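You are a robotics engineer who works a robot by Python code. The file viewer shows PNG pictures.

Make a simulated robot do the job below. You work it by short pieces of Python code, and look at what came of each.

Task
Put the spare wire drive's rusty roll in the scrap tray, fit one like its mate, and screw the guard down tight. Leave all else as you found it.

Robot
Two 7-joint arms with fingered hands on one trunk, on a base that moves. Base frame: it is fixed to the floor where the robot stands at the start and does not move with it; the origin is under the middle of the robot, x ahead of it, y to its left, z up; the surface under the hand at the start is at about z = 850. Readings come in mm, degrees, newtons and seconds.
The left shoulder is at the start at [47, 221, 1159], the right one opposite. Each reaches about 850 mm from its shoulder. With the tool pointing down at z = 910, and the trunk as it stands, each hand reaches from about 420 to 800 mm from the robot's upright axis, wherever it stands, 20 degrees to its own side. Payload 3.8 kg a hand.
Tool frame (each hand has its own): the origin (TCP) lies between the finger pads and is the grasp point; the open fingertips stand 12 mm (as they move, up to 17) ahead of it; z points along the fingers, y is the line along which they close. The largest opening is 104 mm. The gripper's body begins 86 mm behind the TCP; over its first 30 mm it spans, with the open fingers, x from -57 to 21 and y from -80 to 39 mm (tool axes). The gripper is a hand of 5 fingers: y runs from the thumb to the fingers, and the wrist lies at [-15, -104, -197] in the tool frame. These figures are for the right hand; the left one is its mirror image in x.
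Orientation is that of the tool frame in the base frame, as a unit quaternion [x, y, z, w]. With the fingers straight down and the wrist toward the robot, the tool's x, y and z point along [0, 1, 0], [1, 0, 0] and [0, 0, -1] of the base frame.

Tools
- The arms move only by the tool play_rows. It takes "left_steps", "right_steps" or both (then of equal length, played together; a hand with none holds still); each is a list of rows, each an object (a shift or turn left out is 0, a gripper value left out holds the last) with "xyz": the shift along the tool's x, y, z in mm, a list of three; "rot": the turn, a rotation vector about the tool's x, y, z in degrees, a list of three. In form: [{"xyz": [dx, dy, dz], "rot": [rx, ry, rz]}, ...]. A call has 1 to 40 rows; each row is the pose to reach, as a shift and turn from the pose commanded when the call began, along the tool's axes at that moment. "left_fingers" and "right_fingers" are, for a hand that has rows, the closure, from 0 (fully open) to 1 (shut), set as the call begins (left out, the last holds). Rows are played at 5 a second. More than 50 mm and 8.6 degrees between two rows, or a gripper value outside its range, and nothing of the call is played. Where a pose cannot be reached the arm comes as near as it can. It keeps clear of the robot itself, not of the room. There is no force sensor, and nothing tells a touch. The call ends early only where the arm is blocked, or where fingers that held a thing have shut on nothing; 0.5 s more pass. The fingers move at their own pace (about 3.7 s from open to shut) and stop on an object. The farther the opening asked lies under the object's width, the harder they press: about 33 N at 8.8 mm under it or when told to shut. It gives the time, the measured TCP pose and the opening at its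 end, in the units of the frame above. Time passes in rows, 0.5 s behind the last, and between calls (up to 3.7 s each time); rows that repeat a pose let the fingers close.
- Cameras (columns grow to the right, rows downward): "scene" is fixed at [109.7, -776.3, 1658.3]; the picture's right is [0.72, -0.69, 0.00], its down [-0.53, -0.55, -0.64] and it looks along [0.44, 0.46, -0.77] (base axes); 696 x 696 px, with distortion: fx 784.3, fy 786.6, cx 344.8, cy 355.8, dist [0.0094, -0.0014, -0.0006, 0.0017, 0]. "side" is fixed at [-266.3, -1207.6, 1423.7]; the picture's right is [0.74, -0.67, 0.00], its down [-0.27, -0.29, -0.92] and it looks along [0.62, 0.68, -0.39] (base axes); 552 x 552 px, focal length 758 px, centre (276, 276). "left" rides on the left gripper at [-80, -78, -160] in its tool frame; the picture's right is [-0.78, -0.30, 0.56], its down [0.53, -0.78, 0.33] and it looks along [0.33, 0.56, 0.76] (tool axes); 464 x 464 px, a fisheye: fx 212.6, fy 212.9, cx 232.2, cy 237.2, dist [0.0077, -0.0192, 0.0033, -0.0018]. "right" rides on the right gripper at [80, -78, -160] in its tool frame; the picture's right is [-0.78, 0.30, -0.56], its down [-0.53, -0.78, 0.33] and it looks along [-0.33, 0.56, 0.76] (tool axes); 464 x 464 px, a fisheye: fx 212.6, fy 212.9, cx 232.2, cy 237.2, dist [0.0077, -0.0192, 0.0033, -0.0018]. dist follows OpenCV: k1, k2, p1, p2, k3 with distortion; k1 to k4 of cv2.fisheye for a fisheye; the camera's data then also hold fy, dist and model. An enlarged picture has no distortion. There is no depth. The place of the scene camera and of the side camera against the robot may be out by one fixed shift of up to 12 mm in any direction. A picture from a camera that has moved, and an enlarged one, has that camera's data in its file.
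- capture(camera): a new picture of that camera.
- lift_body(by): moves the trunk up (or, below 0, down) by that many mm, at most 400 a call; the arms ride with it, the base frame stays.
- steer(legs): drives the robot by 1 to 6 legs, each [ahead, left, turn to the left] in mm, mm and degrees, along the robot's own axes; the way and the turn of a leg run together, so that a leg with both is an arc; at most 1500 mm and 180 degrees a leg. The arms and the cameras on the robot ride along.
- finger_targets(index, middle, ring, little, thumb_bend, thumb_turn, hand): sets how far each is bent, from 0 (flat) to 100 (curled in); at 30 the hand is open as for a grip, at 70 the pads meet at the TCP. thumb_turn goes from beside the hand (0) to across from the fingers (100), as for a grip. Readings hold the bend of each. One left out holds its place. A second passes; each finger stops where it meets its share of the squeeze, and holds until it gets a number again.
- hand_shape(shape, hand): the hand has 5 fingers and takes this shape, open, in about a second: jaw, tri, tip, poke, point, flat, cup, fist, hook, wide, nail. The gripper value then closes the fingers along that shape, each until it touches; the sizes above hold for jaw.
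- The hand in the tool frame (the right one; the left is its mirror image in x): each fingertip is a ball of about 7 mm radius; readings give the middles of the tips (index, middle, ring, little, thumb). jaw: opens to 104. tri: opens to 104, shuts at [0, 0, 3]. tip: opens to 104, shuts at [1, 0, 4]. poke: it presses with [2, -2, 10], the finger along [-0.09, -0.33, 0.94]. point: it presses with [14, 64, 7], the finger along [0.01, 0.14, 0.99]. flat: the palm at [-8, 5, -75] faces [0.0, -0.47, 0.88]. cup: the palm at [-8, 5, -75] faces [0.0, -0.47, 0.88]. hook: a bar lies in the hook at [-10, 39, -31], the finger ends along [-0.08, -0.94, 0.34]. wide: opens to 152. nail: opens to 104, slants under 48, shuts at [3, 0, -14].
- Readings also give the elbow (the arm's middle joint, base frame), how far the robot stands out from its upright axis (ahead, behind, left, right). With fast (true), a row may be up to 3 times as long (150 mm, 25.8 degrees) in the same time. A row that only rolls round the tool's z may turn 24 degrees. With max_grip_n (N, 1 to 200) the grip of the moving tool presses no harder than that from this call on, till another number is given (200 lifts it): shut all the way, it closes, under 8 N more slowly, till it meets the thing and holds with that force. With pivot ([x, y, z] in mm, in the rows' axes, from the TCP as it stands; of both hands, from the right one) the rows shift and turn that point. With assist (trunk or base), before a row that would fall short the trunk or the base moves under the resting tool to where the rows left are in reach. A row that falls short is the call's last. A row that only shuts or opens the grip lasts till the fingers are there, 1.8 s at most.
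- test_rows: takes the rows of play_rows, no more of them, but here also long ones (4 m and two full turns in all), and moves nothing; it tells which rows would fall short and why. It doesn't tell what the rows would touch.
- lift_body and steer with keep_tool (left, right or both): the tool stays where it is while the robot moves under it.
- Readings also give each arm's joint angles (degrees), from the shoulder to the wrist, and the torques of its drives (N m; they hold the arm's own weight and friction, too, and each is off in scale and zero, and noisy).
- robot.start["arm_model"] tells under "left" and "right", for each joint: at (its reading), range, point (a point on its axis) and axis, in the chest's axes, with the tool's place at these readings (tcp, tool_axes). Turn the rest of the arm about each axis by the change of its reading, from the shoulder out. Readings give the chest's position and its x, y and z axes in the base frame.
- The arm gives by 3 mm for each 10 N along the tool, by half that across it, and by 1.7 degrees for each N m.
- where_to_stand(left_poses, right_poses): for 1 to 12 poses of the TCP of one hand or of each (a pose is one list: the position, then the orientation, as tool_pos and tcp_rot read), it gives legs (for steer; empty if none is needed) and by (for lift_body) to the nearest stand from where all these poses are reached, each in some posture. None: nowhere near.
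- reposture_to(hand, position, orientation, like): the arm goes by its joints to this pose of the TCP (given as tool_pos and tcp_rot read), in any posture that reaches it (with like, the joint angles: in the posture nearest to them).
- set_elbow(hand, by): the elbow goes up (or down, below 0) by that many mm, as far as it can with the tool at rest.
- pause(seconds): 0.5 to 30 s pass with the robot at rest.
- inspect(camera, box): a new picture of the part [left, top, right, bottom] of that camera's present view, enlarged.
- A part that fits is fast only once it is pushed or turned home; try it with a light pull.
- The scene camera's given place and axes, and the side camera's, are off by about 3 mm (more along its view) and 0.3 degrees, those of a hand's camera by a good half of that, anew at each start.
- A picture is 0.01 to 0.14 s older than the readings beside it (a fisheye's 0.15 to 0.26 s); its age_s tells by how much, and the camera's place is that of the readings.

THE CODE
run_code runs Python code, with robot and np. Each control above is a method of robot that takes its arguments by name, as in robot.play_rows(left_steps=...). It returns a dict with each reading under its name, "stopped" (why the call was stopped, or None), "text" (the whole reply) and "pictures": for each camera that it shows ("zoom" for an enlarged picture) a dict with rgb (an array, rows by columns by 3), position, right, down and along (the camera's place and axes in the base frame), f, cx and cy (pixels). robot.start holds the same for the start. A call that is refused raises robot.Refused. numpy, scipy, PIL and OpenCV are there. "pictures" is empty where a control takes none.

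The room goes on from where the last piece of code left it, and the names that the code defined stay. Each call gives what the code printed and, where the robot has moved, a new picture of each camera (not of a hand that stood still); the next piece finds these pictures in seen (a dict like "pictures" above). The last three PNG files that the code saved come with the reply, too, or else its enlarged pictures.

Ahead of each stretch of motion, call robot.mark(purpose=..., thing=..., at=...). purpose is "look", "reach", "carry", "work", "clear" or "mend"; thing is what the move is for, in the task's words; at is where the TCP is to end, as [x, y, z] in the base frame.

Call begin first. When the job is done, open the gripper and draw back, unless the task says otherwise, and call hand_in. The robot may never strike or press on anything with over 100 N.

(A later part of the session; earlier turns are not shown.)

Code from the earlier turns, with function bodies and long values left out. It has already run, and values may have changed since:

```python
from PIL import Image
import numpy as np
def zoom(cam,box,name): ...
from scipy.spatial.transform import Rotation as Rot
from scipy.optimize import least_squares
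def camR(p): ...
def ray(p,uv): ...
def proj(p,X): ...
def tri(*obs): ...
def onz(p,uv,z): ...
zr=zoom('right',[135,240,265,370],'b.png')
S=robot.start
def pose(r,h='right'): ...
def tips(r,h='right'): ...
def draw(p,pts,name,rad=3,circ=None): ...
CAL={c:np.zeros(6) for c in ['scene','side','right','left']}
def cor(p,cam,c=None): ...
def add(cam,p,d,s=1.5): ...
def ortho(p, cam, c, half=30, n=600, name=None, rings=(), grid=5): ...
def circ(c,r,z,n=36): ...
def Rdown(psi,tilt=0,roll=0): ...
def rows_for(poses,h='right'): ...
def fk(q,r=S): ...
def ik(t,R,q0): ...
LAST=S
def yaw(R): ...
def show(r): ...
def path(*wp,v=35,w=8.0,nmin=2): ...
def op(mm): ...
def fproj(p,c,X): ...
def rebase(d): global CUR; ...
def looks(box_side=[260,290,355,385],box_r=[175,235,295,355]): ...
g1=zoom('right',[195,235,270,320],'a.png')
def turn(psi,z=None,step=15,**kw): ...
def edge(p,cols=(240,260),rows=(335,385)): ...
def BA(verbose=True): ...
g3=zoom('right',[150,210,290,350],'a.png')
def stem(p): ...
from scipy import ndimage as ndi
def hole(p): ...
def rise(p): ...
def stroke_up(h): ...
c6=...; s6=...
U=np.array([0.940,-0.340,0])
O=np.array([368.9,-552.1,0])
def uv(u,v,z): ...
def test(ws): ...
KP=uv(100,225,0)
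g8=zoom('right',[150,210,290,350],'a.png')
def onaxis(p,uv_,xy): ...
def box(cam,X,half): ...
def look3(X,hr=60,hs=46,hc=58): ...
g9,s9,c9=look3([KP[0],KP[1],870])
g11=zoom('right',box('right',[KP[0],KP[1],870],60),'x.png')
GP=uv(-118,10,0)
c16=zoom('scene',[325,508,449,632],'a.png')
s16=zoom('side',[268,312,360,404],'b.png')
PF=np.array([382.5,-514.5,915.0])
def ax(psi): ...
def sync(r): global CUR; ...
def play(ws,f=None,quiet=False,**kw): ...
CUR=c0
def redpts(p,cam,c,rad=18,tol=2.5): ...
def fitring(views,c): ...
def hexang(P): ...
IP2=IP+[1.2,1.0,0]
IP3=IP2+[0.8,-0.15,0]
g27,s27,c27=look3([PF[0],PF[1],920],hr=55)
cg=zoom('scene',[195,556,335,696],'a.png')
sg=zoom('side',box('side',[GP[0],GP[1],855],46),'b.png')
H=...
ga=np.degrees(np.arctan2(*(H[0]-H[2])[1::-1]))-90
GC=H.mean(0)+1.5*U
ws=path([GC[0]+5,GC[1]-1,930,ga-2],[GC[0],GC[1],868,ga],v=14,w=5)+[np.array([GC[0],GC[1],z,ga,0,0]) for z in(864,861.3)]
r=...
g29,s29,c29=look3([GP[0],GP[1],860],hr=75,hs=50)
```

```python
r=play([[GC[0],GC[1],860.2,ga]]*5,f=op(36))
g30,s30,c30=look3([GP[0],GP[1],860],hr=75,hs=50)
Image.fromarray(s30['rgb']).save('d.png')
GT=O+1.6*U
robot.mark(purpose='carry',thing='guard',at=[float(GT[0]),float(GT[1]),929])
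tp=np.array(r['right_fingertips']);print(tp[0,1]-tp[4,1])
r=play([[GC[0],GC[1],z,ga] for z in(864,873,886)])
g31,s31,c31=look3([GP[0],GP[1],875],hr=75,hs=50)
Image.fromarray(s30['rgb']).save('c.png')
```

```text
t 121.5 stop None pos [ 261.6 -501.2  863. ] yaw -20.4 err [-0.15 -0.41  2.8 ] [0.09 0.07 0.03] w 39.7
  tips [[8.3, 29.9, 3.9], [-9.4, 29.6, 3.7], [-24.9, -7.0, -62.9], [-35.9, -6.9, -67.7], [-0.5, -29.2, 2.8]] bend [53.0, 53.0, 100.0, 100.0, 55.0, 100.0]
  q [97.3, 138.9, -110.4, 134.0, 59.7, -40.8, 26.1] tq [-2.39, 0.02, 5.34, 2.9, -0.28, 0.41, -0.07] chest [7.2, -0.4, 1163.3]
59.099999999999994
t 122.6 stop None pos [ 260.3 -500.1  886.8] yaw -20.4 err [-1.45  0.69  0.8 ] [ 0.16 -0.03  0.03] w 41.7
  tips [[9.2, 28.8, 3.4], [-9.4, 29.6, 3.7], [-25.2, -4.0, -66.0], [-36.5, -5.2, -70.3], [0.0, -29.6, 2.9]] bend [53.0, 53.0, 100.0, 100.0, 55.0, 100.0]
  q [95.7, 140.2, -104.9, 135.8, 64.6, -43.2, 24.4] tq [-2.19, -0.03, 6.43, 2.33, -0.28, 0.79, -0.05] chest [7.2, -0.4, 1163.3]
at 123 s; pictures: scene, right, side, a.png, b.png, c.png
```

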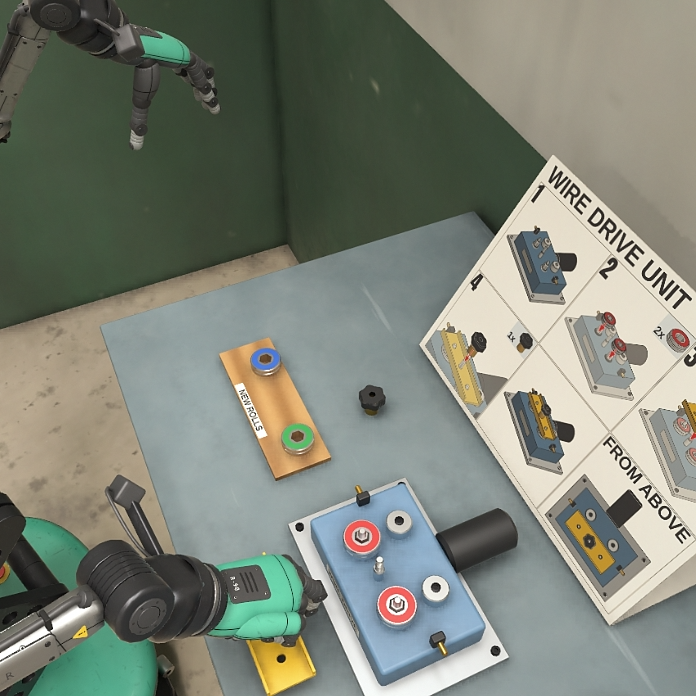

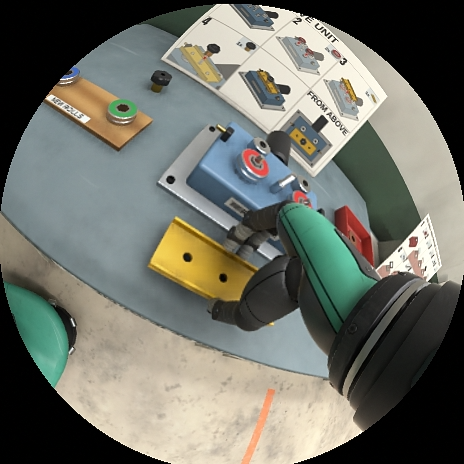

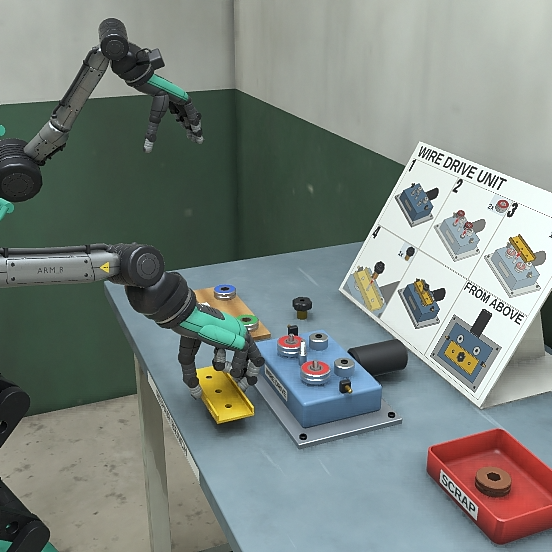

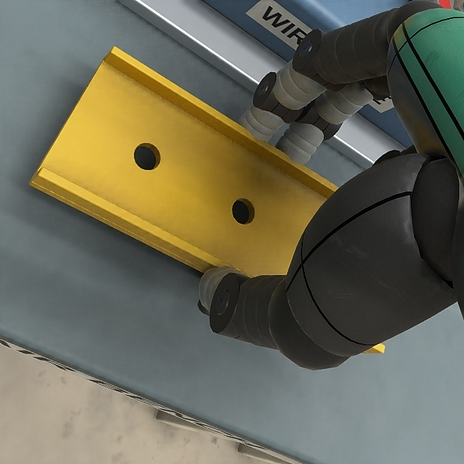

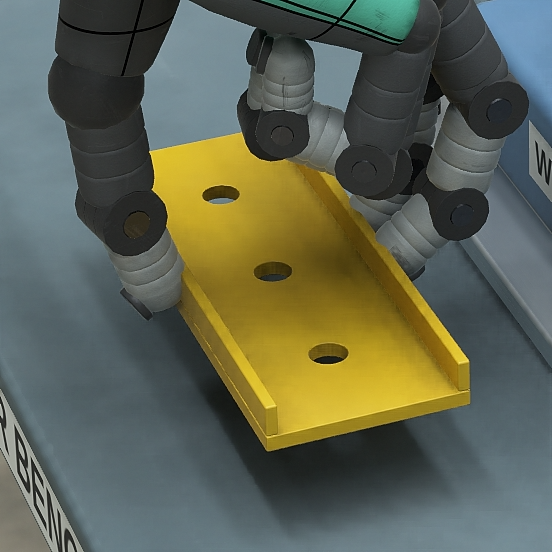

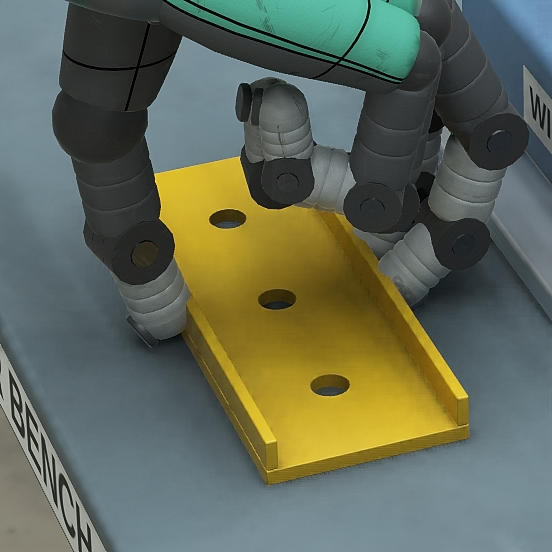

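```python
GT=O+0.0*U
ws=path([GC[0]+6,GC[1]-2,930,ga],[*uv(-60,6,966),-20.2],[*uv(-8,1,964),-20],[GT[0],GT[1],955,-20],v=22)
print(np.array(ws)[:,:4])
if test(ws): r=play(ws)
g32,s32,c32=look3([O[0],O[1],938],hr=75,hs=46,hc=75)
```

```text
[[ 262.11 -500.91  896.97  -20.34]
 [ 264.97 -501.84  918.69  -20.34]
 [ 272.23 -504.79  938.96  -20.33]
 [ 286.52 -511.94  953.88  -20.29]
 [ 303.86 -520.76  963.88  -20.24]
 [ 323.37 -530.29  965.95  -20.16]
 [ 343.24 -539.6   965.41  -20.06]
 [ 362.91 -549.03  963.55  -20.  ]
 [ 368.9  -552.1   955.    -20.  ]]
9 every row is in reach
t 124.9 stop None pos [ 368.3 -552.4  954.9] yaw -19.7 err [-0.6 -0.3 -0.1] [-0.16  0.03 -0.3 ] w 41.1
  tips [[9.2, 28.8, 3.4], [-9.1, 29.1, 3.5], [-25.2, -4.0, -66.0], [-36.5, -5.2, -70.3], [0.0, -29.6, 2.9]] bend [53.0, 53.0, 100.0, 100.0, 55.0, 100.0]
  q [95.4, 117.6, -89.8, 116.2, 76.5, -53.4, 23.1] tq [2.53, 0.98, 8.04, 1.65, -0.43, 0.85, 0.0] chest [7.3, -0.5, 1163.1]
at 125 s; pictures: scene, right, side, a.png, b.png, c.png
```

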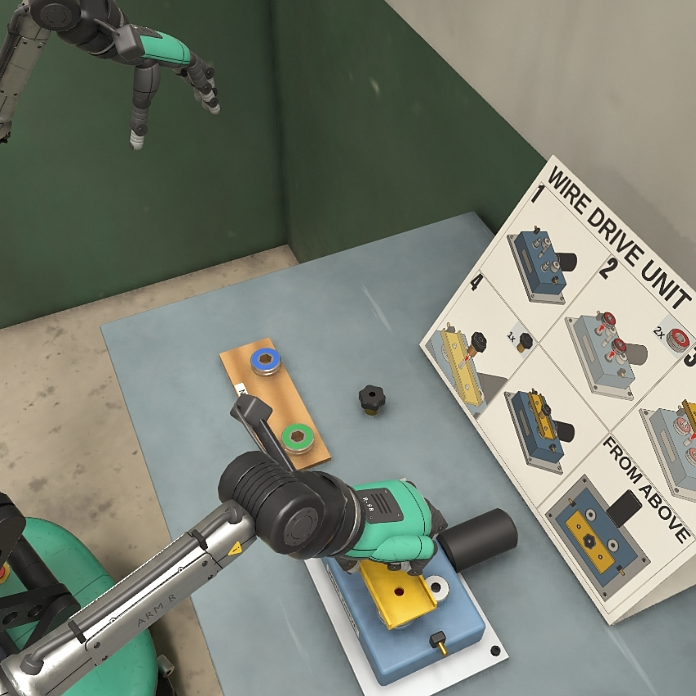

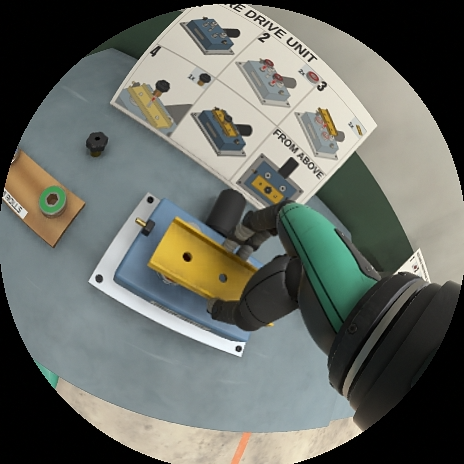

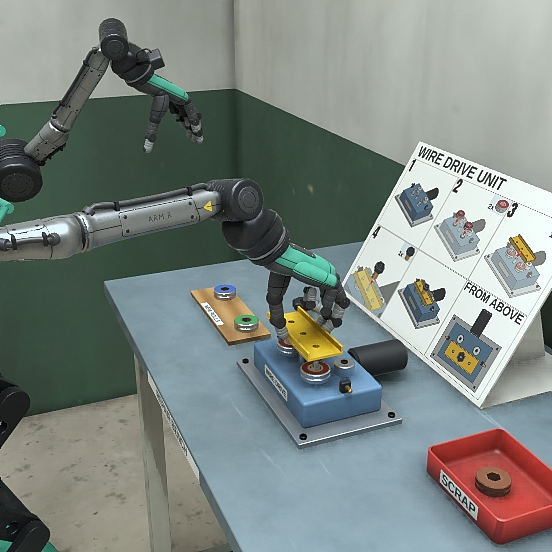

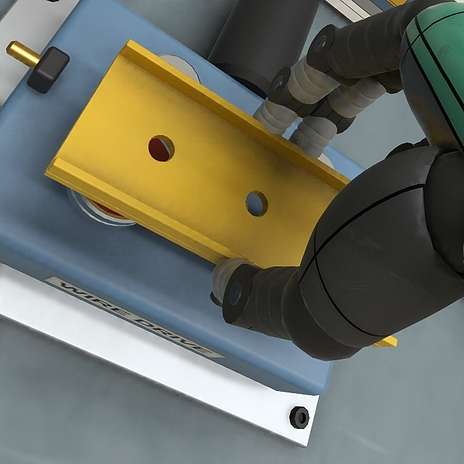

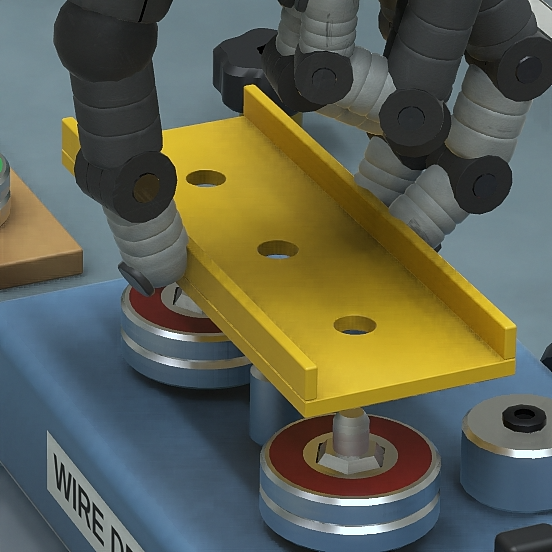

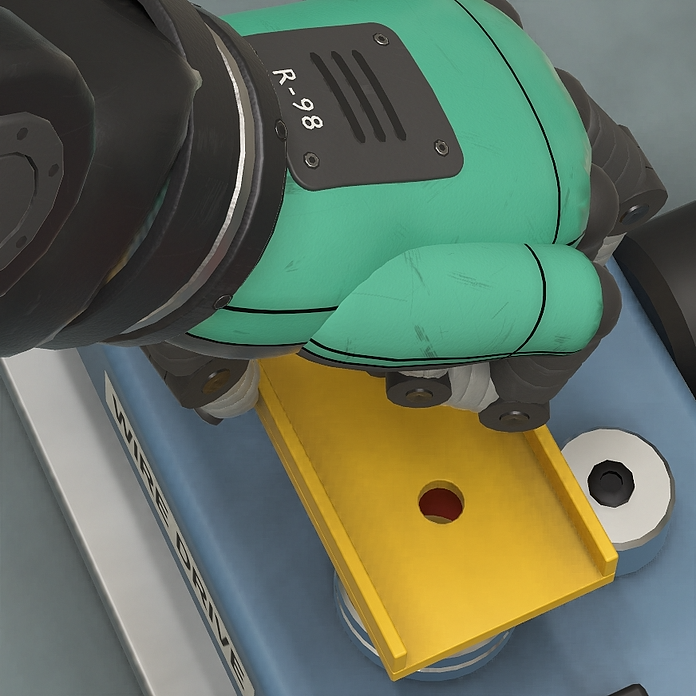

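```python
GM={'hF':(0,40,0),'hM':(0,0,0),'hN':(0,-40,0),'NLb':(-25,-68,-4),'NRb':(25,-68,-4),'NRt':(25,-68,8),'FLt':(-25,68,8),'FRt':(25,68,8)}
def fitguard(views,c):
    def f(x):
        R=Rot.from_euler('ZYX',x[3:],degrees=True).as_matrix()
        return np.concatenate([(proj(cor(p,cam),np.array([GM[k] for k in d])@R.T+x[:3])-np.array(list(d.values()))).ravel() for p,cam,d in views])
    s=least_squares(f,np.r_[c,-20,0,0]);print(s.x,'rms',s.fun.std().round(2));return s.x
fitguard([(sg,'side',{'hF':(215,197),'hM':(268,285),'hN':(325,378),'NLb':(257,488),'NRb':(476,436),'NRt':(476,391),'FLt':(79,132),'FRt':(278,91)}),(cg,'scene',{'hF':(297,200),'hM':(362,370),'hN':(431,549),'FLt':(142,117),'FRt':(359,30),'NRt':(597,615),'NRb':(597,635)})],H[1])
x=fitguard([(s32,'side',{'hF':(205.5,177.5),'hM':(277.5,249),'hN':(355,325),'NLb':(306,419),'NRb':(514,372),'NRt':(516,326),'FLt':(62,119),'FRt':(256,85)}),(c32,'scene',{'hN':(441,502),'NLb':(393,681),'NRb':(615,580),'NRt':(618,557)})],[369,-552,945])
print(tri((cor(c16,'scene'),(307,289)),(cor(s16,'side'),(211,167))),(np.array([355.36,-589.63])+[382.66,-514.42])/2)
```

```text
[ 260.28 -500.43  852.46  -20.33   -0.     -0.05] rms 0.88
[ 368.47 -552.74  946.52  -19.63   -0.03   -1.14] rms 1.0
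(array([ 369.06, -551.9 ,  936.25]), [0.05, 0.05]) [ 369.01 -552.02]
at 125 s; pictures: none, as the robot has not moved
```

```python
G2=GT+[0.5,0.6,0]
r=play([[G2[0],G2[1],z,-20.3,0,1.1] for z in(953,950,947,944,941)])
g33,s33,c33=look3([O[0],O[1],938],hr=75,hs=46,hc=75)
```

```text
t 126.1 stop None pos [ 368.4 -551.7  941.7] yaw -20.2 err [-1.  -0.2  0.7] [-0.05 -0.02 -0.1 ] w 40.9
  tips [[9.2, 28.8, 3.4], [-9.1, 29.1, 3.5], [-25.2, -4.0, -66.0], [-36.5, -5.2, -70.3], [0.0, -29.6, 2.9]] bend [53.0, 53.0, 100.0, 100.0, 55.0, 100.0]
  q [94.7, 117.5, -91.7, 115.7, 76.2, -50.8, 23.9] tq [2.32, 1.14, 8.08, 1.64, -0.4, 0.82, -0.01] chest [7.5, -0.7, 1163.0]
at 126 s; pictures: scene, right, side, a.png, b.png, c.png
```

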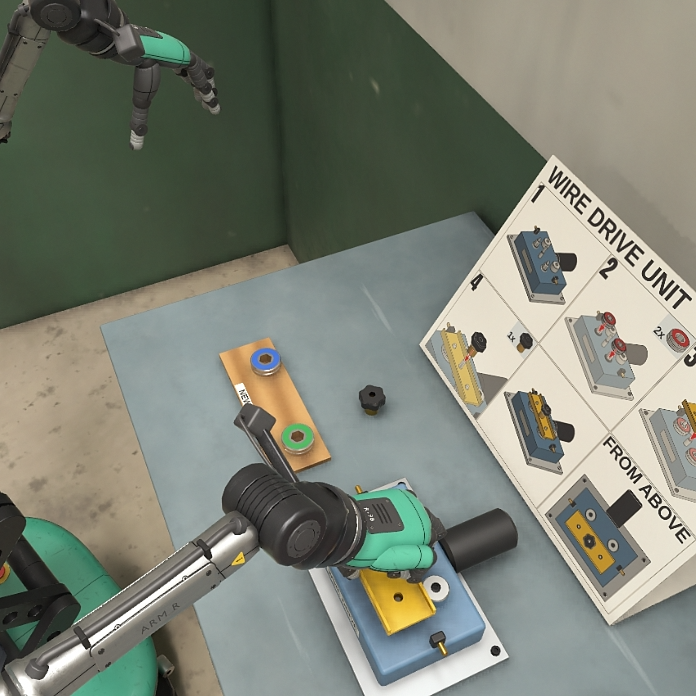

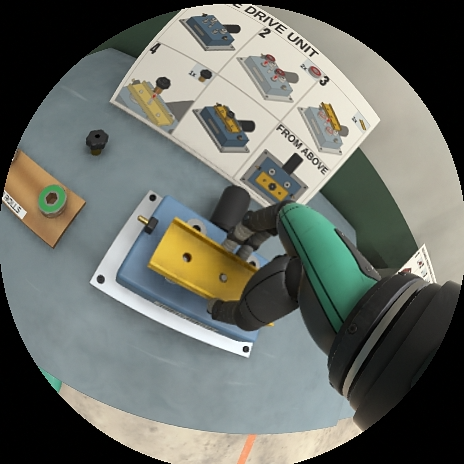

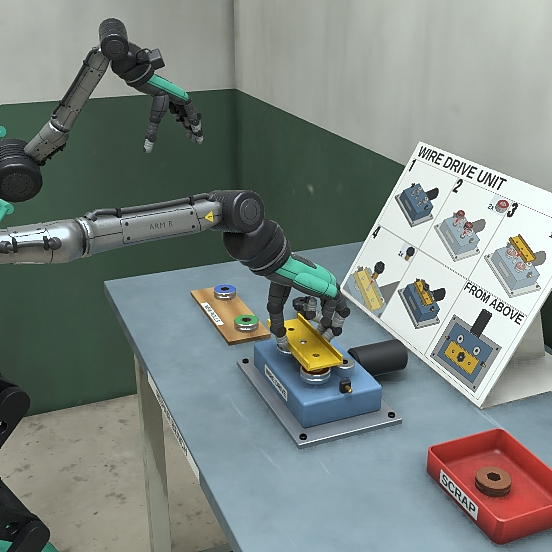

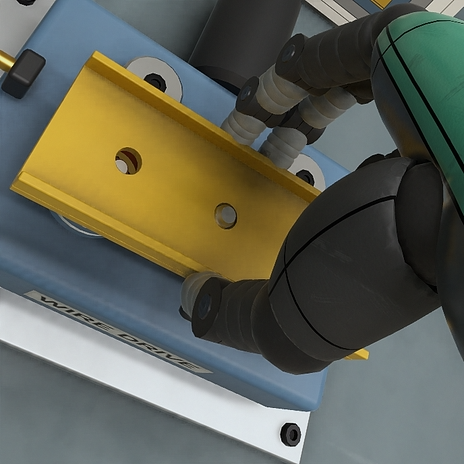

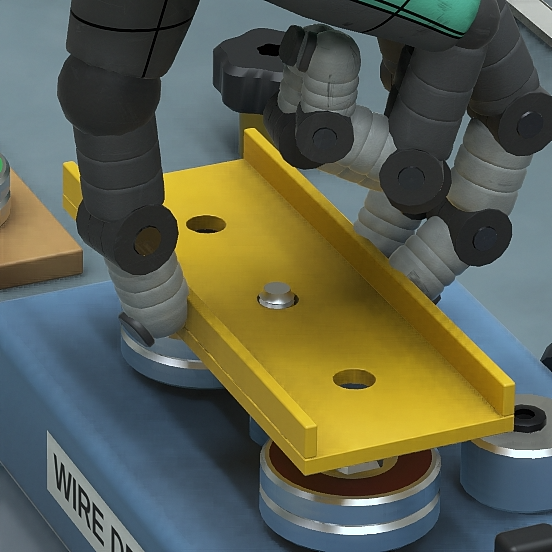

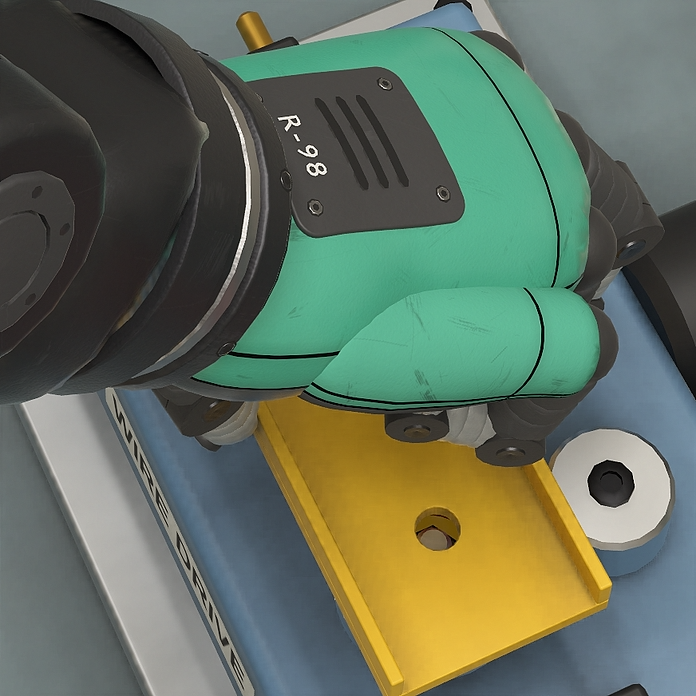

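```python
x=fitguard([(s33,'side',{'hF':(206,223.5),'hM':(278,299),'hN':(354,378.5),'NLb':(305,476),'NRb':(512,429),'NRt':(515,383),'FLt':(63,163),'FRt':(256,129)}),(c33,'scene',{'hN':(438,529),'NRb':(608,606),'NRt':(611,584)})],[369,-552,934])
d=np.array([369.03,-552.0])-x[:2];print(d)
if np.abs(d).max()<1 and abs(x[3]+19.95)<1:
    G3=G2[:2]+0.7*d;zf=941-(x[2]-919.8)-1.0
    r=play([[G3[0],G3[1],z,-20.3-0.7*(x[3]+19.95),0,1.1] for z in np.linspace(939,zf,6)])
    g34,s34,c34=look3([368.9,-552,922],hr=75)
```

```text
[ 368.64 -552.71  933.69  -19.69   -0.05   -0.18] rms 0.89
[0.39 0.71]
t 127.5 stop None pos [ 369.7 -550.8  929.8] yaw -20.2 err [0.03 0.2  3.69] [-0.21  0.01 -0.28] w 40.9
  tips [[9.2, 28.8, 3.4], [-9.1, 29.1, 3.5], [-25.2, -4.0, -66.0], [-36.5, -5.2, -70.3], [0.0, -29.6, 2.9]] bend [53.0, 53.0, 100.0, 100.0, 55.0, 100.0]
  q [95.4, 117.3, -94.2, 115.6, 74.6, -49.2, 24.7] tq [1.13, 0.13, 6.59, 1.43, -0.36, 0.58, -0.05] chest [7.6, 0.6, 1163.6]
at 128 s; pictures: scene, right, side, a.png, b.png, c.png
```

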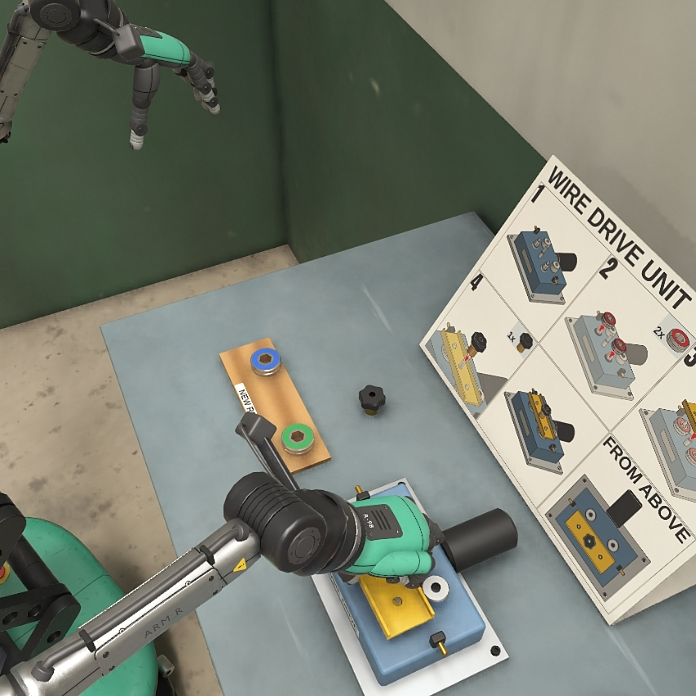

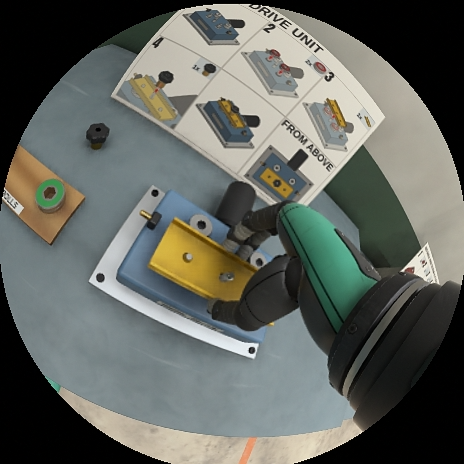

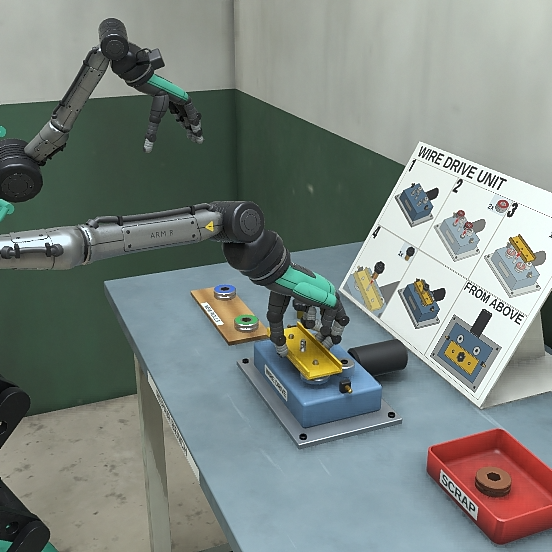

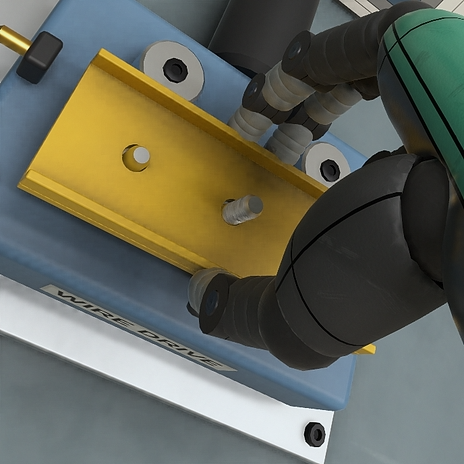

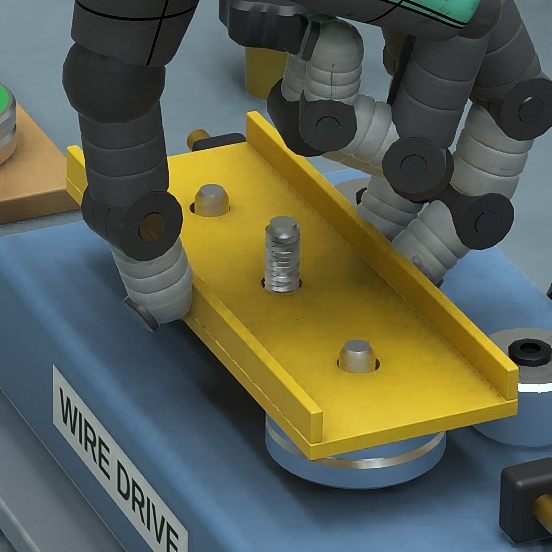

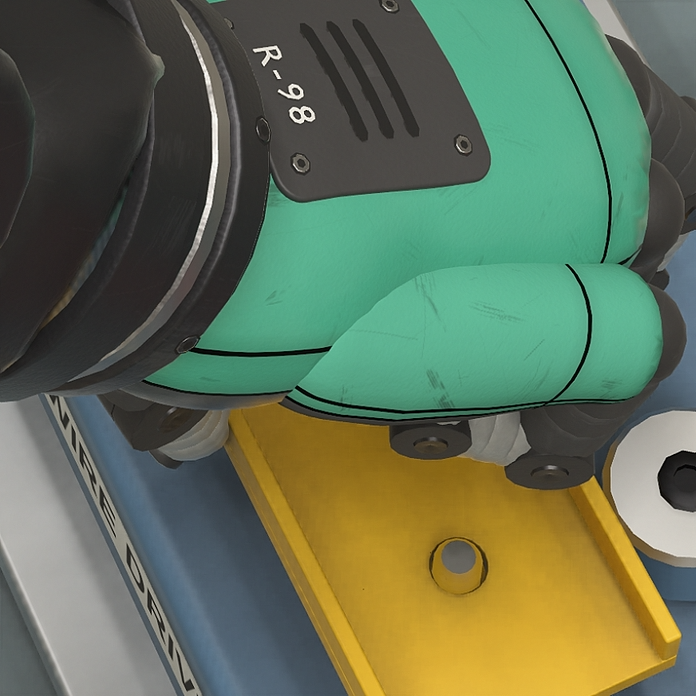

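```python
robot.mark(purpose='clear',thing='guard',at=[float(CUR[0]),float(CUR[1]),928.5])
w=CUR.copy();w[2]=928.5
r=play([w]*4,f=op(64))
s35=zoom('side',box('side',[368.9,-552,922],46),'c.png')
sk=zoom('side',box('side',[KP[0],KP[1],870],46),'b.png');ck=zoom('scene',box('scene',[KP[0],KP[1],875],58),'a.png')
ortho(ck,'scene',[KP[0],KP[1],881.3],name='a.png',rings=(14,16.5))
```

```text
t 128.8 stop None pos [ 369.9 -551.   930.3] yaw -20.4 err [ 0.23 -0.    1.8 ] [ 0.04  0.05 -0.12] w 66.6
  tips [[9.5, 38.5, 5.5], [-9.0, 38.6, 3.8], [-24.6, -6.3, -58.7], [-36.5, -8.0, -64.4], [-0.5, -39.5, 3.2]] bend [45.0, 46.0, 97.0, 98.0, 44.0, 100.0]
  q [95.4, 117.3, -94.0, 115.6, 74.8, -49.4, 24.6] tq [2.49, 0.25, 7.99, 1.5, -0.31, 0.71, -0.08] chest [8.0, 0.3, 1163.6]
at 129 s; pictures: scene, right, side, c.png, b.png, a.png
```

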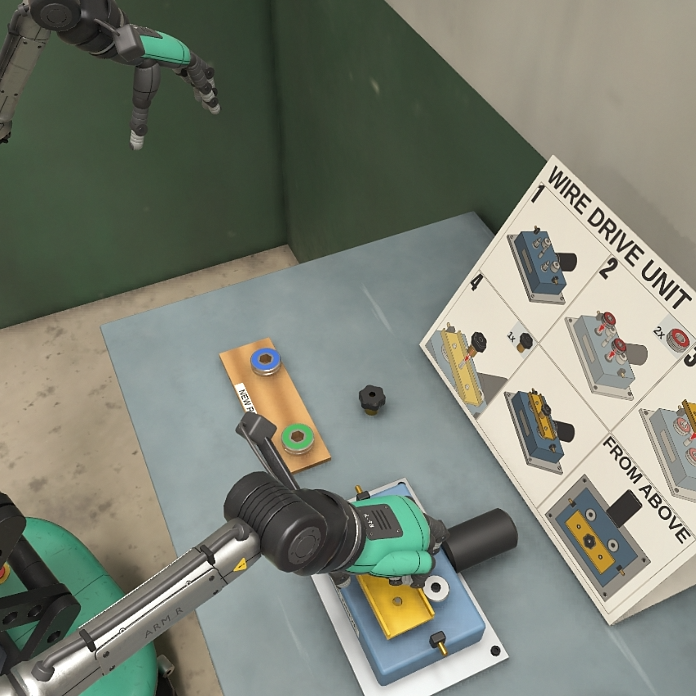

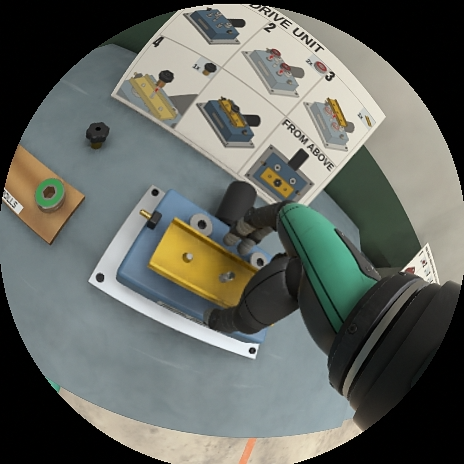

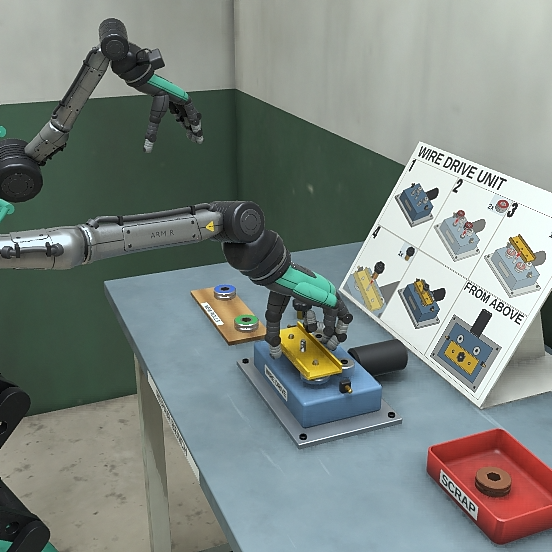

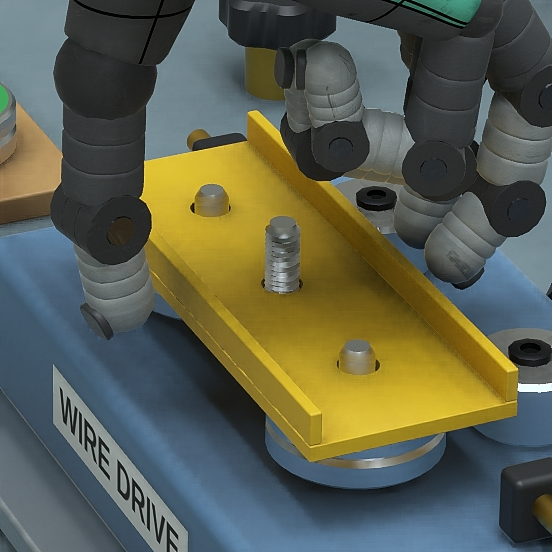

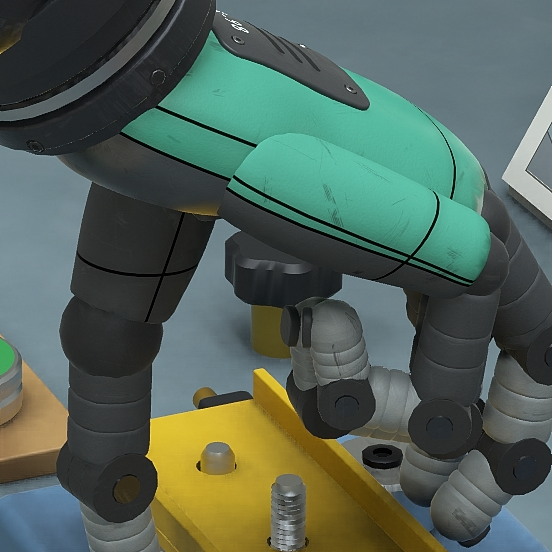

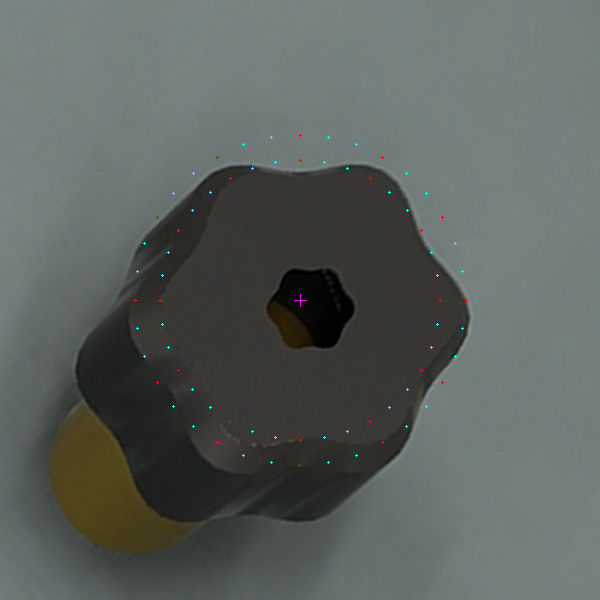

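```python
KN=np.array([540.4,-375.4,0]);ex,ey=ax(91);KN2=KN+0.5*ey
robot.mark(purpose='reach',thing='guard knob',at=[float(KN2[0]),float(KN2[1]),878])
ws=path([CUR[0]+1,CUR[1]+1,958,-18],[450,-470,975,35],[KN2[0]-6,KN2[1]-6,925,86],[KN2[0],KN2[1],895,91],v=24)+[np.array([KN2[0],KN2[1],z,91,0,0]) for z in(886,880,877.8)]
print(np.array(ws)[:,:4])
if test(ws):
    r=play(ws[:2]+ws[2:],f=op(56))
g36,s36,c36=look3([KN[0],KN[1],875],hr=55)
draw(cor(s36,'side'),tips(LAST),'b.png',circ=7)
```

```text
[[ 369.81 -550.87  940.16  -19.93]
 [ 372.07 -548.61  960.71  -16.21]
 [ 381.94 -538.75  966.56   -8.43]
 [ 393.44 -527.23  969.77   -0.65]
 [ 405.53 -515.11  971.92    7.13]
 [ 417.88 -502.67  973.4    14.91]
 [ 430.35 -490.06  974.38   22.68]
 [ 442.81 -477.38  974.91   30.46]
 [ 455.17 -464.65  974.75   38.24]
 [ 468.06 -451.13  972.41   46.02]
 [ 481.34 -437.07  968.04   53.79]
 [ 494.77 -422.79  961.84   61.57]
 [ 508.12 -408.56  953.68   69.35]
 [ 521.09 -394.78  942.99   77.13]
 [ 532.87 -382.44  927.95   84.86]
 [ 538.82 -376.44  906.46   89.56]
 [ 540.39 -374.9   895.     91.  ]
 [ 540.39 -374.9   886.     91.  ]
 [ 540.39 -374.9   880.     91.  ]
 [ 540.39 -374.9   877.8    91.  ]]
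20 every row is in reach
t 133.3 stop None pos [ 539.9 -374.5  877.8] yaw 91.0 err [-0.49  0.4   0.  ] [-0.12  0.23 -0.03] w 56.8
  tips [[9.3, 34.8, 3.9], [-9.2, 34.9, 4.1], [-25.7, -7.1, -55.5], [-36.6, -7.0, -62.1], [-0.2, -35.7, 2.1]] bend [48.0, 48.0, 95.0, 96.0, 47.0, 100.0]
  q [89.5, 55.6, -92.3, 54.9, 128.9, -83.4, -97.2] tq [15.27, 2.09, 6.24, 1.65, 0.65, 0.05, -0.02] chest [8.1, 0.3, 1163.8]
at 133 s; pictures: scene, right, side, a.png, c.png, b.png
```

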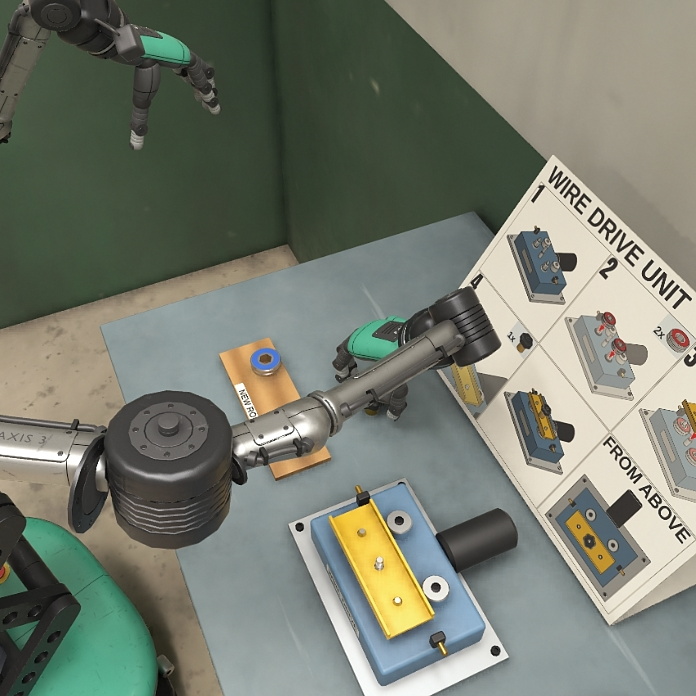

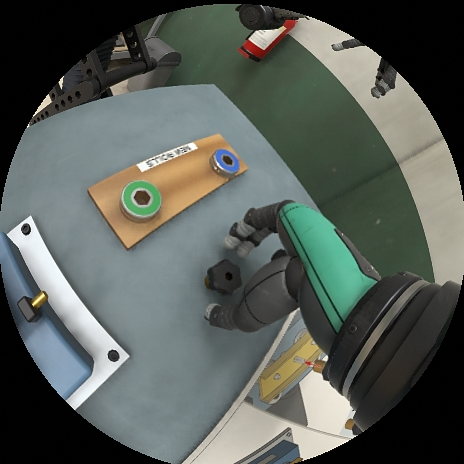

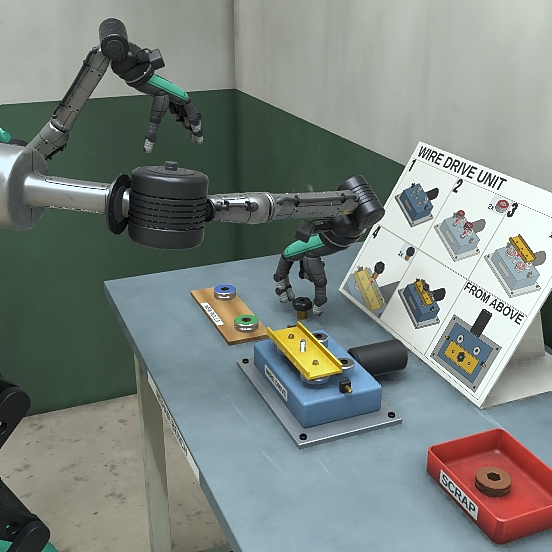

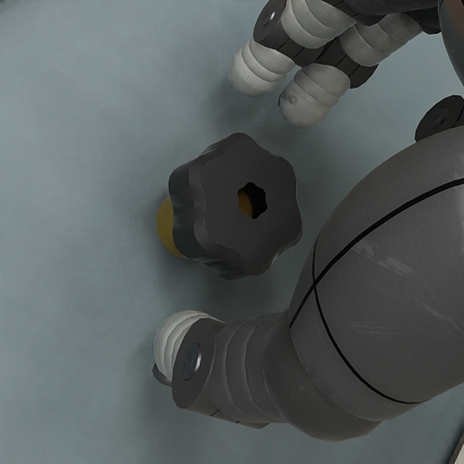

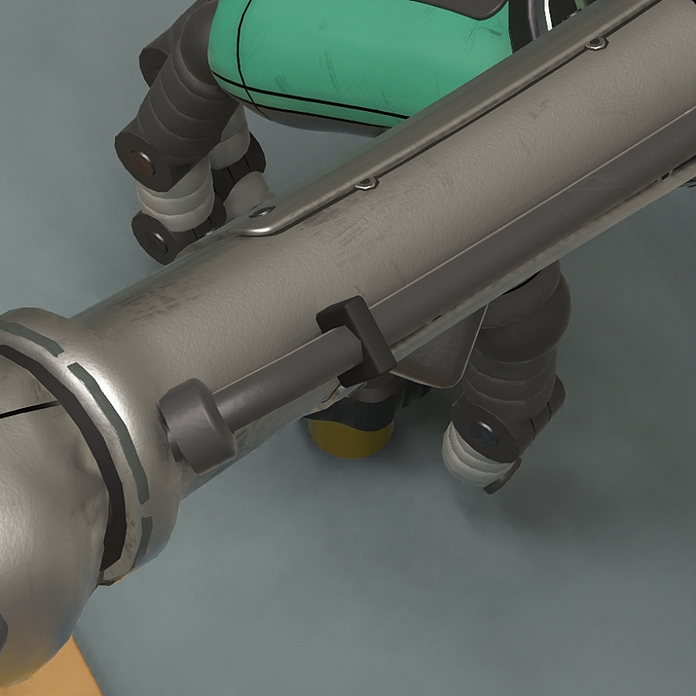

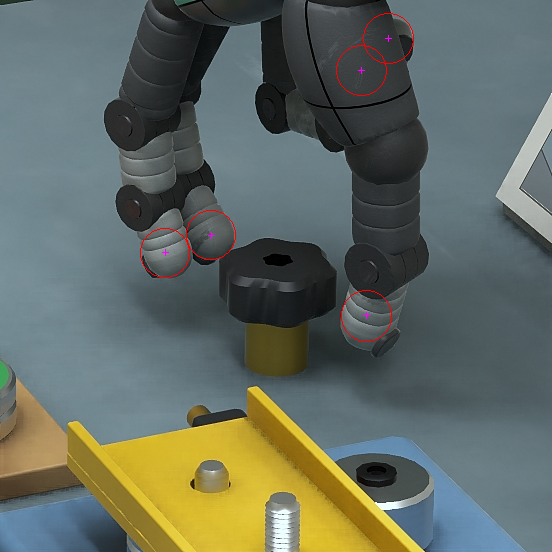

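```python
Rtc=pose(S)[1].T@camR(zr);ptc=np.array([79.7,-77.6,-160.3])
def intool(p,uv_,z):
    d=Rtc@(camR(p).T@ray(p,uv_)[1]);o=ptc+Rtc@CAL['right'][:3];return o+d*(z-o[2])/d[2]
for n,p,u in[('g1',g1,(212,215)),('g3',g3,(265,195)),('g8',g8,(266,194)),('g9',g9,(269,198)),('g11',g11,(264,206)),('now',g36,(252,200))]: print(n,intool(p,u,-3))
print(tri((cor(s36,'side'),(277,259)),(cor(ck,'scene'),proj(cor(ck,'scene'),[540.4,-375.4,881.3])[0])))
for n,a,b in[('thumbIP',(370,272),(485,433)),('idxDIP',(131,207),(156,241)),('thumbtip',(367,324),(475,455))]: print(n,tri((cor(s36,'side'),a),(cor(c36,'scene'),b)))
print(intool(g36,(254,72),3.9),intool(g36,(303,104),4.1),intool(g36,(185,343),2.1))
```

```text
g1 [ 0.08 -0.56 -3.  ]
g3 [ 0.57 -0.01 -3.  ]
g8 [ 0.35  0.47 -3.  ]
g9 [ 0.72  0.49 -3.  ]
g11 [ 0.58 -0.53 -3.  ]
now [-0.33 -0.36 -3.  ]
(array([ 540.43, -375.1 ,  880.98]), [0.2, 0.2])
thumbIP (array([ 533.74, -417.95,  893.96]), [0.07, 0.07])
idxDIP (array([ 523.26, -333.31,  888.25]), [0.42, 0.42])
thumbtip (array([ 539.82, -411.09,  873.75]), [0.15, 0.15])
[ 8.   35.04  3.9 ] [-9.05 35.48  4.1 ] [  1.07 -35.28   2.1 ]
at 133 s; pictures: none, as the robot has not moved
```

```python
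w=CUR.copy();w[2]=878.8
r=play([w]*8,f=op(16))
g37,s37,c37=look3([KN[0],KN[1],875],hr=55)
robot.mark(purpose='carry',thing='guard knob',at=[369,-552,954])
if 18<r['right_gripper_width']<30:
    ws=[np.array([KN2[0],KN2[1],z,91,0,0]) for z in(883,894)]
    c0=CUR.copy();CUR=ws[-1].copy()
    ws+=path([530,-386,940,94],[460,-460,982,112],[376,-545,982,137],[369,-552,973,139],v=24);CUR=c0
    print(np.array(ws)[:,:4])
    if test(ws): r=play(ws)
    s38=zoom('side',[260,290,355,385],'b.png');g38=zoom('right',[150,210,290,350],'a.png');c38=zoom('scene',[320,495,436,611],'c.png')
```

```text
t 135.8 stop None pos [ 540.  -375.   879.4] yaw 90.9 err [-0.39 -0.1   0.6 ] [-0.12  0.23  0.08] w 22.3
  tips [[9.0, 18.6, 3.9], [-9.6, 17.3, 4.1], [-25.4, -3.7, -66.4], [-36.7, -5.4, -71.0], [0.2, -21.1, 3.1]] bend [60.0, 62.0, 100.0, 100.0, 60.0, 100.0]
  q [89.6, 55.8, -92.3, 55.2, 128.8, -83.4, -97.0] tq [14.96, 1.31, 6.46, 1.4, 0.73, -0.02, -0.05] chest [8.1, 0.3, 1163.8]
[[ 540.39 -374.9   883.     91.  ]
 [ 540.39 -374.9   894.     91.  ]
 [ 539.2  -376.19  905.21   91.39]
 [ 534.84 -380.85  926.95   92.64]
 [ 526.41 -389.83  945.77   94.98]
 [ 513.86 -403.21  959.06   98.18]
 [ 499.9  -418.05  969.01  101.68]
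 [ 485.17 -433.64  976.39  105.39]
 [ 469.87 -449.73  981.01  109.35]
 [ 454.15 -466.04  982.    113.63]
 [ 438.29 -482.26  982.    118.23]
 [ 422.35 -498.42  982.    123.01]
 [ 406.36 -514.53  982.    127.88]
 [ 390.35 -530.61  982.    132.75]
 [ 374.42 -546.58  981.32  137.46]
 [ 369.   -552.    973.    139.  ]]
16 every row is in reach
t 139.5 stop None pos [ 369.3 -552.9  972.3] yaw 139.3 err [ 0.3 -0.9 -0.7] [-0.46  0.17 -0.29] w 21.8
  tips [[10.3, 17.2, 4.1], [-9.6, 17.3, 4.1], [-25.4, -3.7, -66.4], [-36.7, -5.4, -71.0], [0.2, -21.1, 3.1]] bend [61.0, 63.0, 100.0, 100.0, 59.0, 100.0]
  q [134.6, 70.0, -142.6, 60.5, 124.8, -115.4, -153.5] tq [10.67, -8.58, 5.48, -0.59, 0.26, -0.59, 0.01] chest [8.5, -0.1, 1161.8]
at 140 s; pictures: scene, right, side, b.png, a.png, c.png
```

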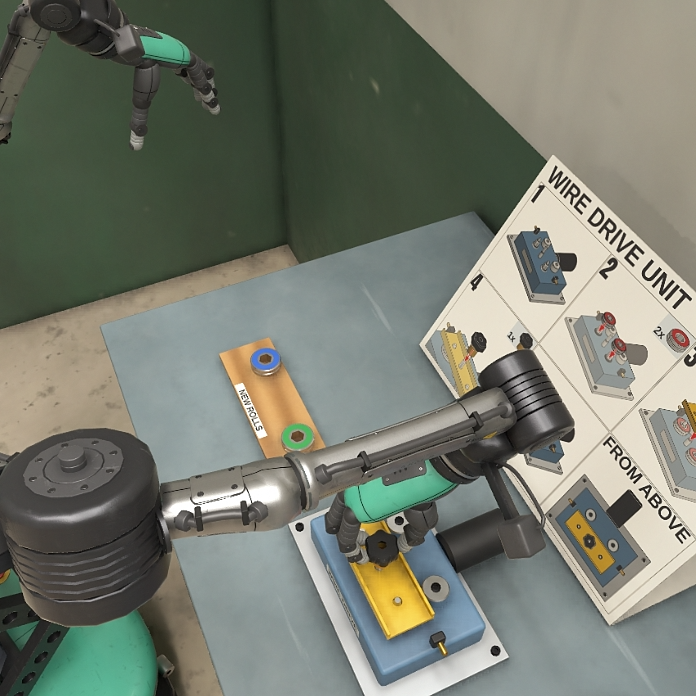

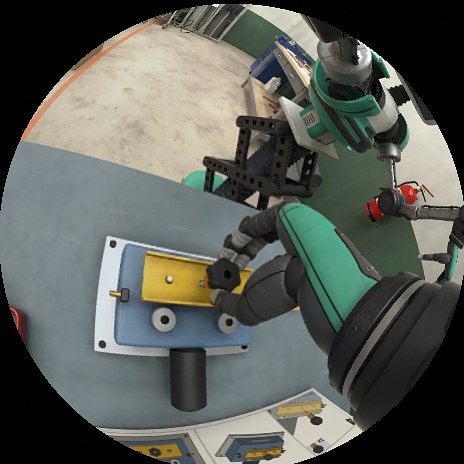

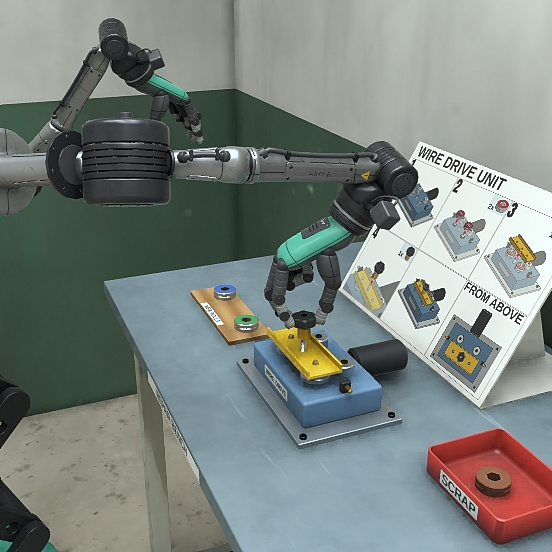

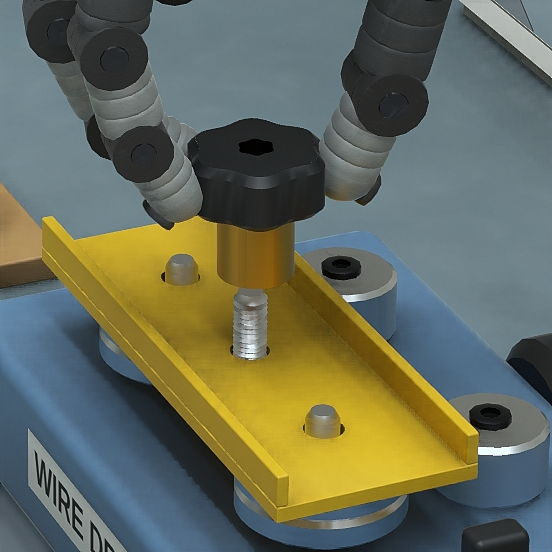

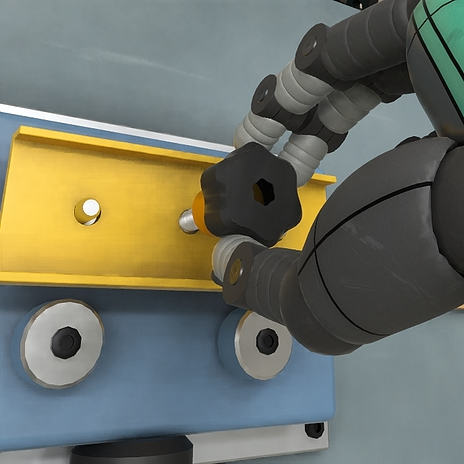

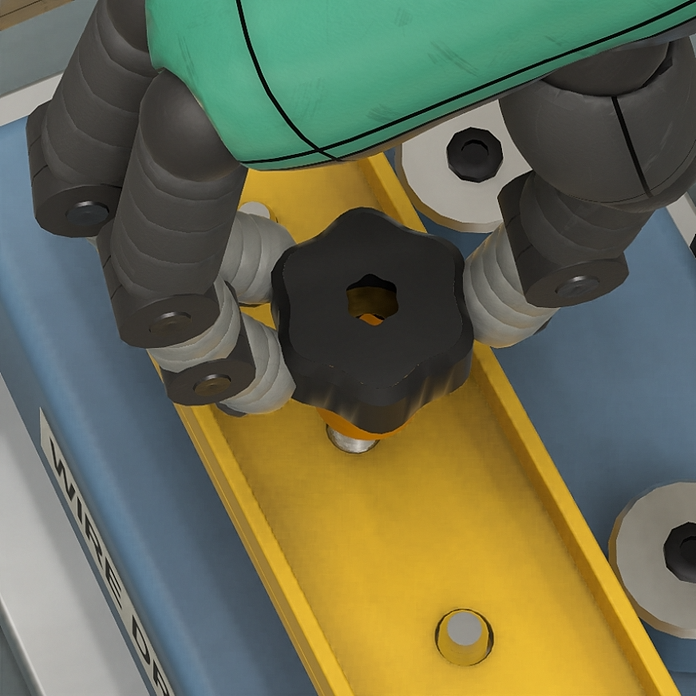

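```python
def rimlow(p,cols,rows):
    a=p['rgb'][rows[0]:rows[1],cols[0]:cols[1]].astype(float);m=(a[...,1]/np.maximum(a[...,0],1)<0.7)&(a[...,0]>70)&(a[...,2]<50)
    m=ndi.binary_opening(m,iterations=1);xs=np.where(m.any(0))[0];ys=np.array([np.nonzero(m[:,i])[0].max() for i in xs])
    c=np.polyfit(xs,ys,2);x0=-c[1]/2/c[0];return np.array([x0+cols[0],np.polyval(c,x0)+rows[0]])
a6=rimlow(c6,(325,390),(440,480));a38=rimlow(c38,(335,400),(410,445));print(a6,a38,hole(s6),hole(s38))
T6=tri((cor(s6,'side'),hole(s6)[:2]),(cor(c6,'scene'),(362.5,331)));T=tri((cor(s38,'side'),hole(s38)[:2]),(cor(c38,'scene'),(372,299)))
B6=tri((cor(s6,'side'),(250.5,354)),(cor(c6,'scene'),a6));B=tri((cor(s38,'side'),(255.7,288)),(cor(c38,'scene'),a38))
print(T6,T,T[0]-T6[0]);print(B6,B,B[0]-B6[0])
im=Image.new('RGB',(960,900))
im.paste(Image.fromarray(s6['rgb'][170:395,190:310]).resize((480,900),Image.BICUBIC),(0,0));im.paste(Image.fromarray(s38['rgb'][103:328,190:310]).resize((480,900),Image.BICUBIC),(480,0));im.save('a.png')
```

```text
[356.37 470.53] [368.66 439.46] [251.48 213.96 392.  ] [255.61 146.63 401.  ]
(array([ 369.11, -551.73,  956.03]), [0.02, 0.02]) (array([ 366.72, -555.11,  975.47]), [0.01, 0.01]) [-2.39 -3.38 19.45]
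(array([ 362.7 , -558.45,  924.13]), [0.14, 0.14]) (array([ 361.01, -561.68,  943.4 ]), [0.01, 0.01]) [-1.69 -3.23 19.27]
at 140 s; pictures: a.png
```

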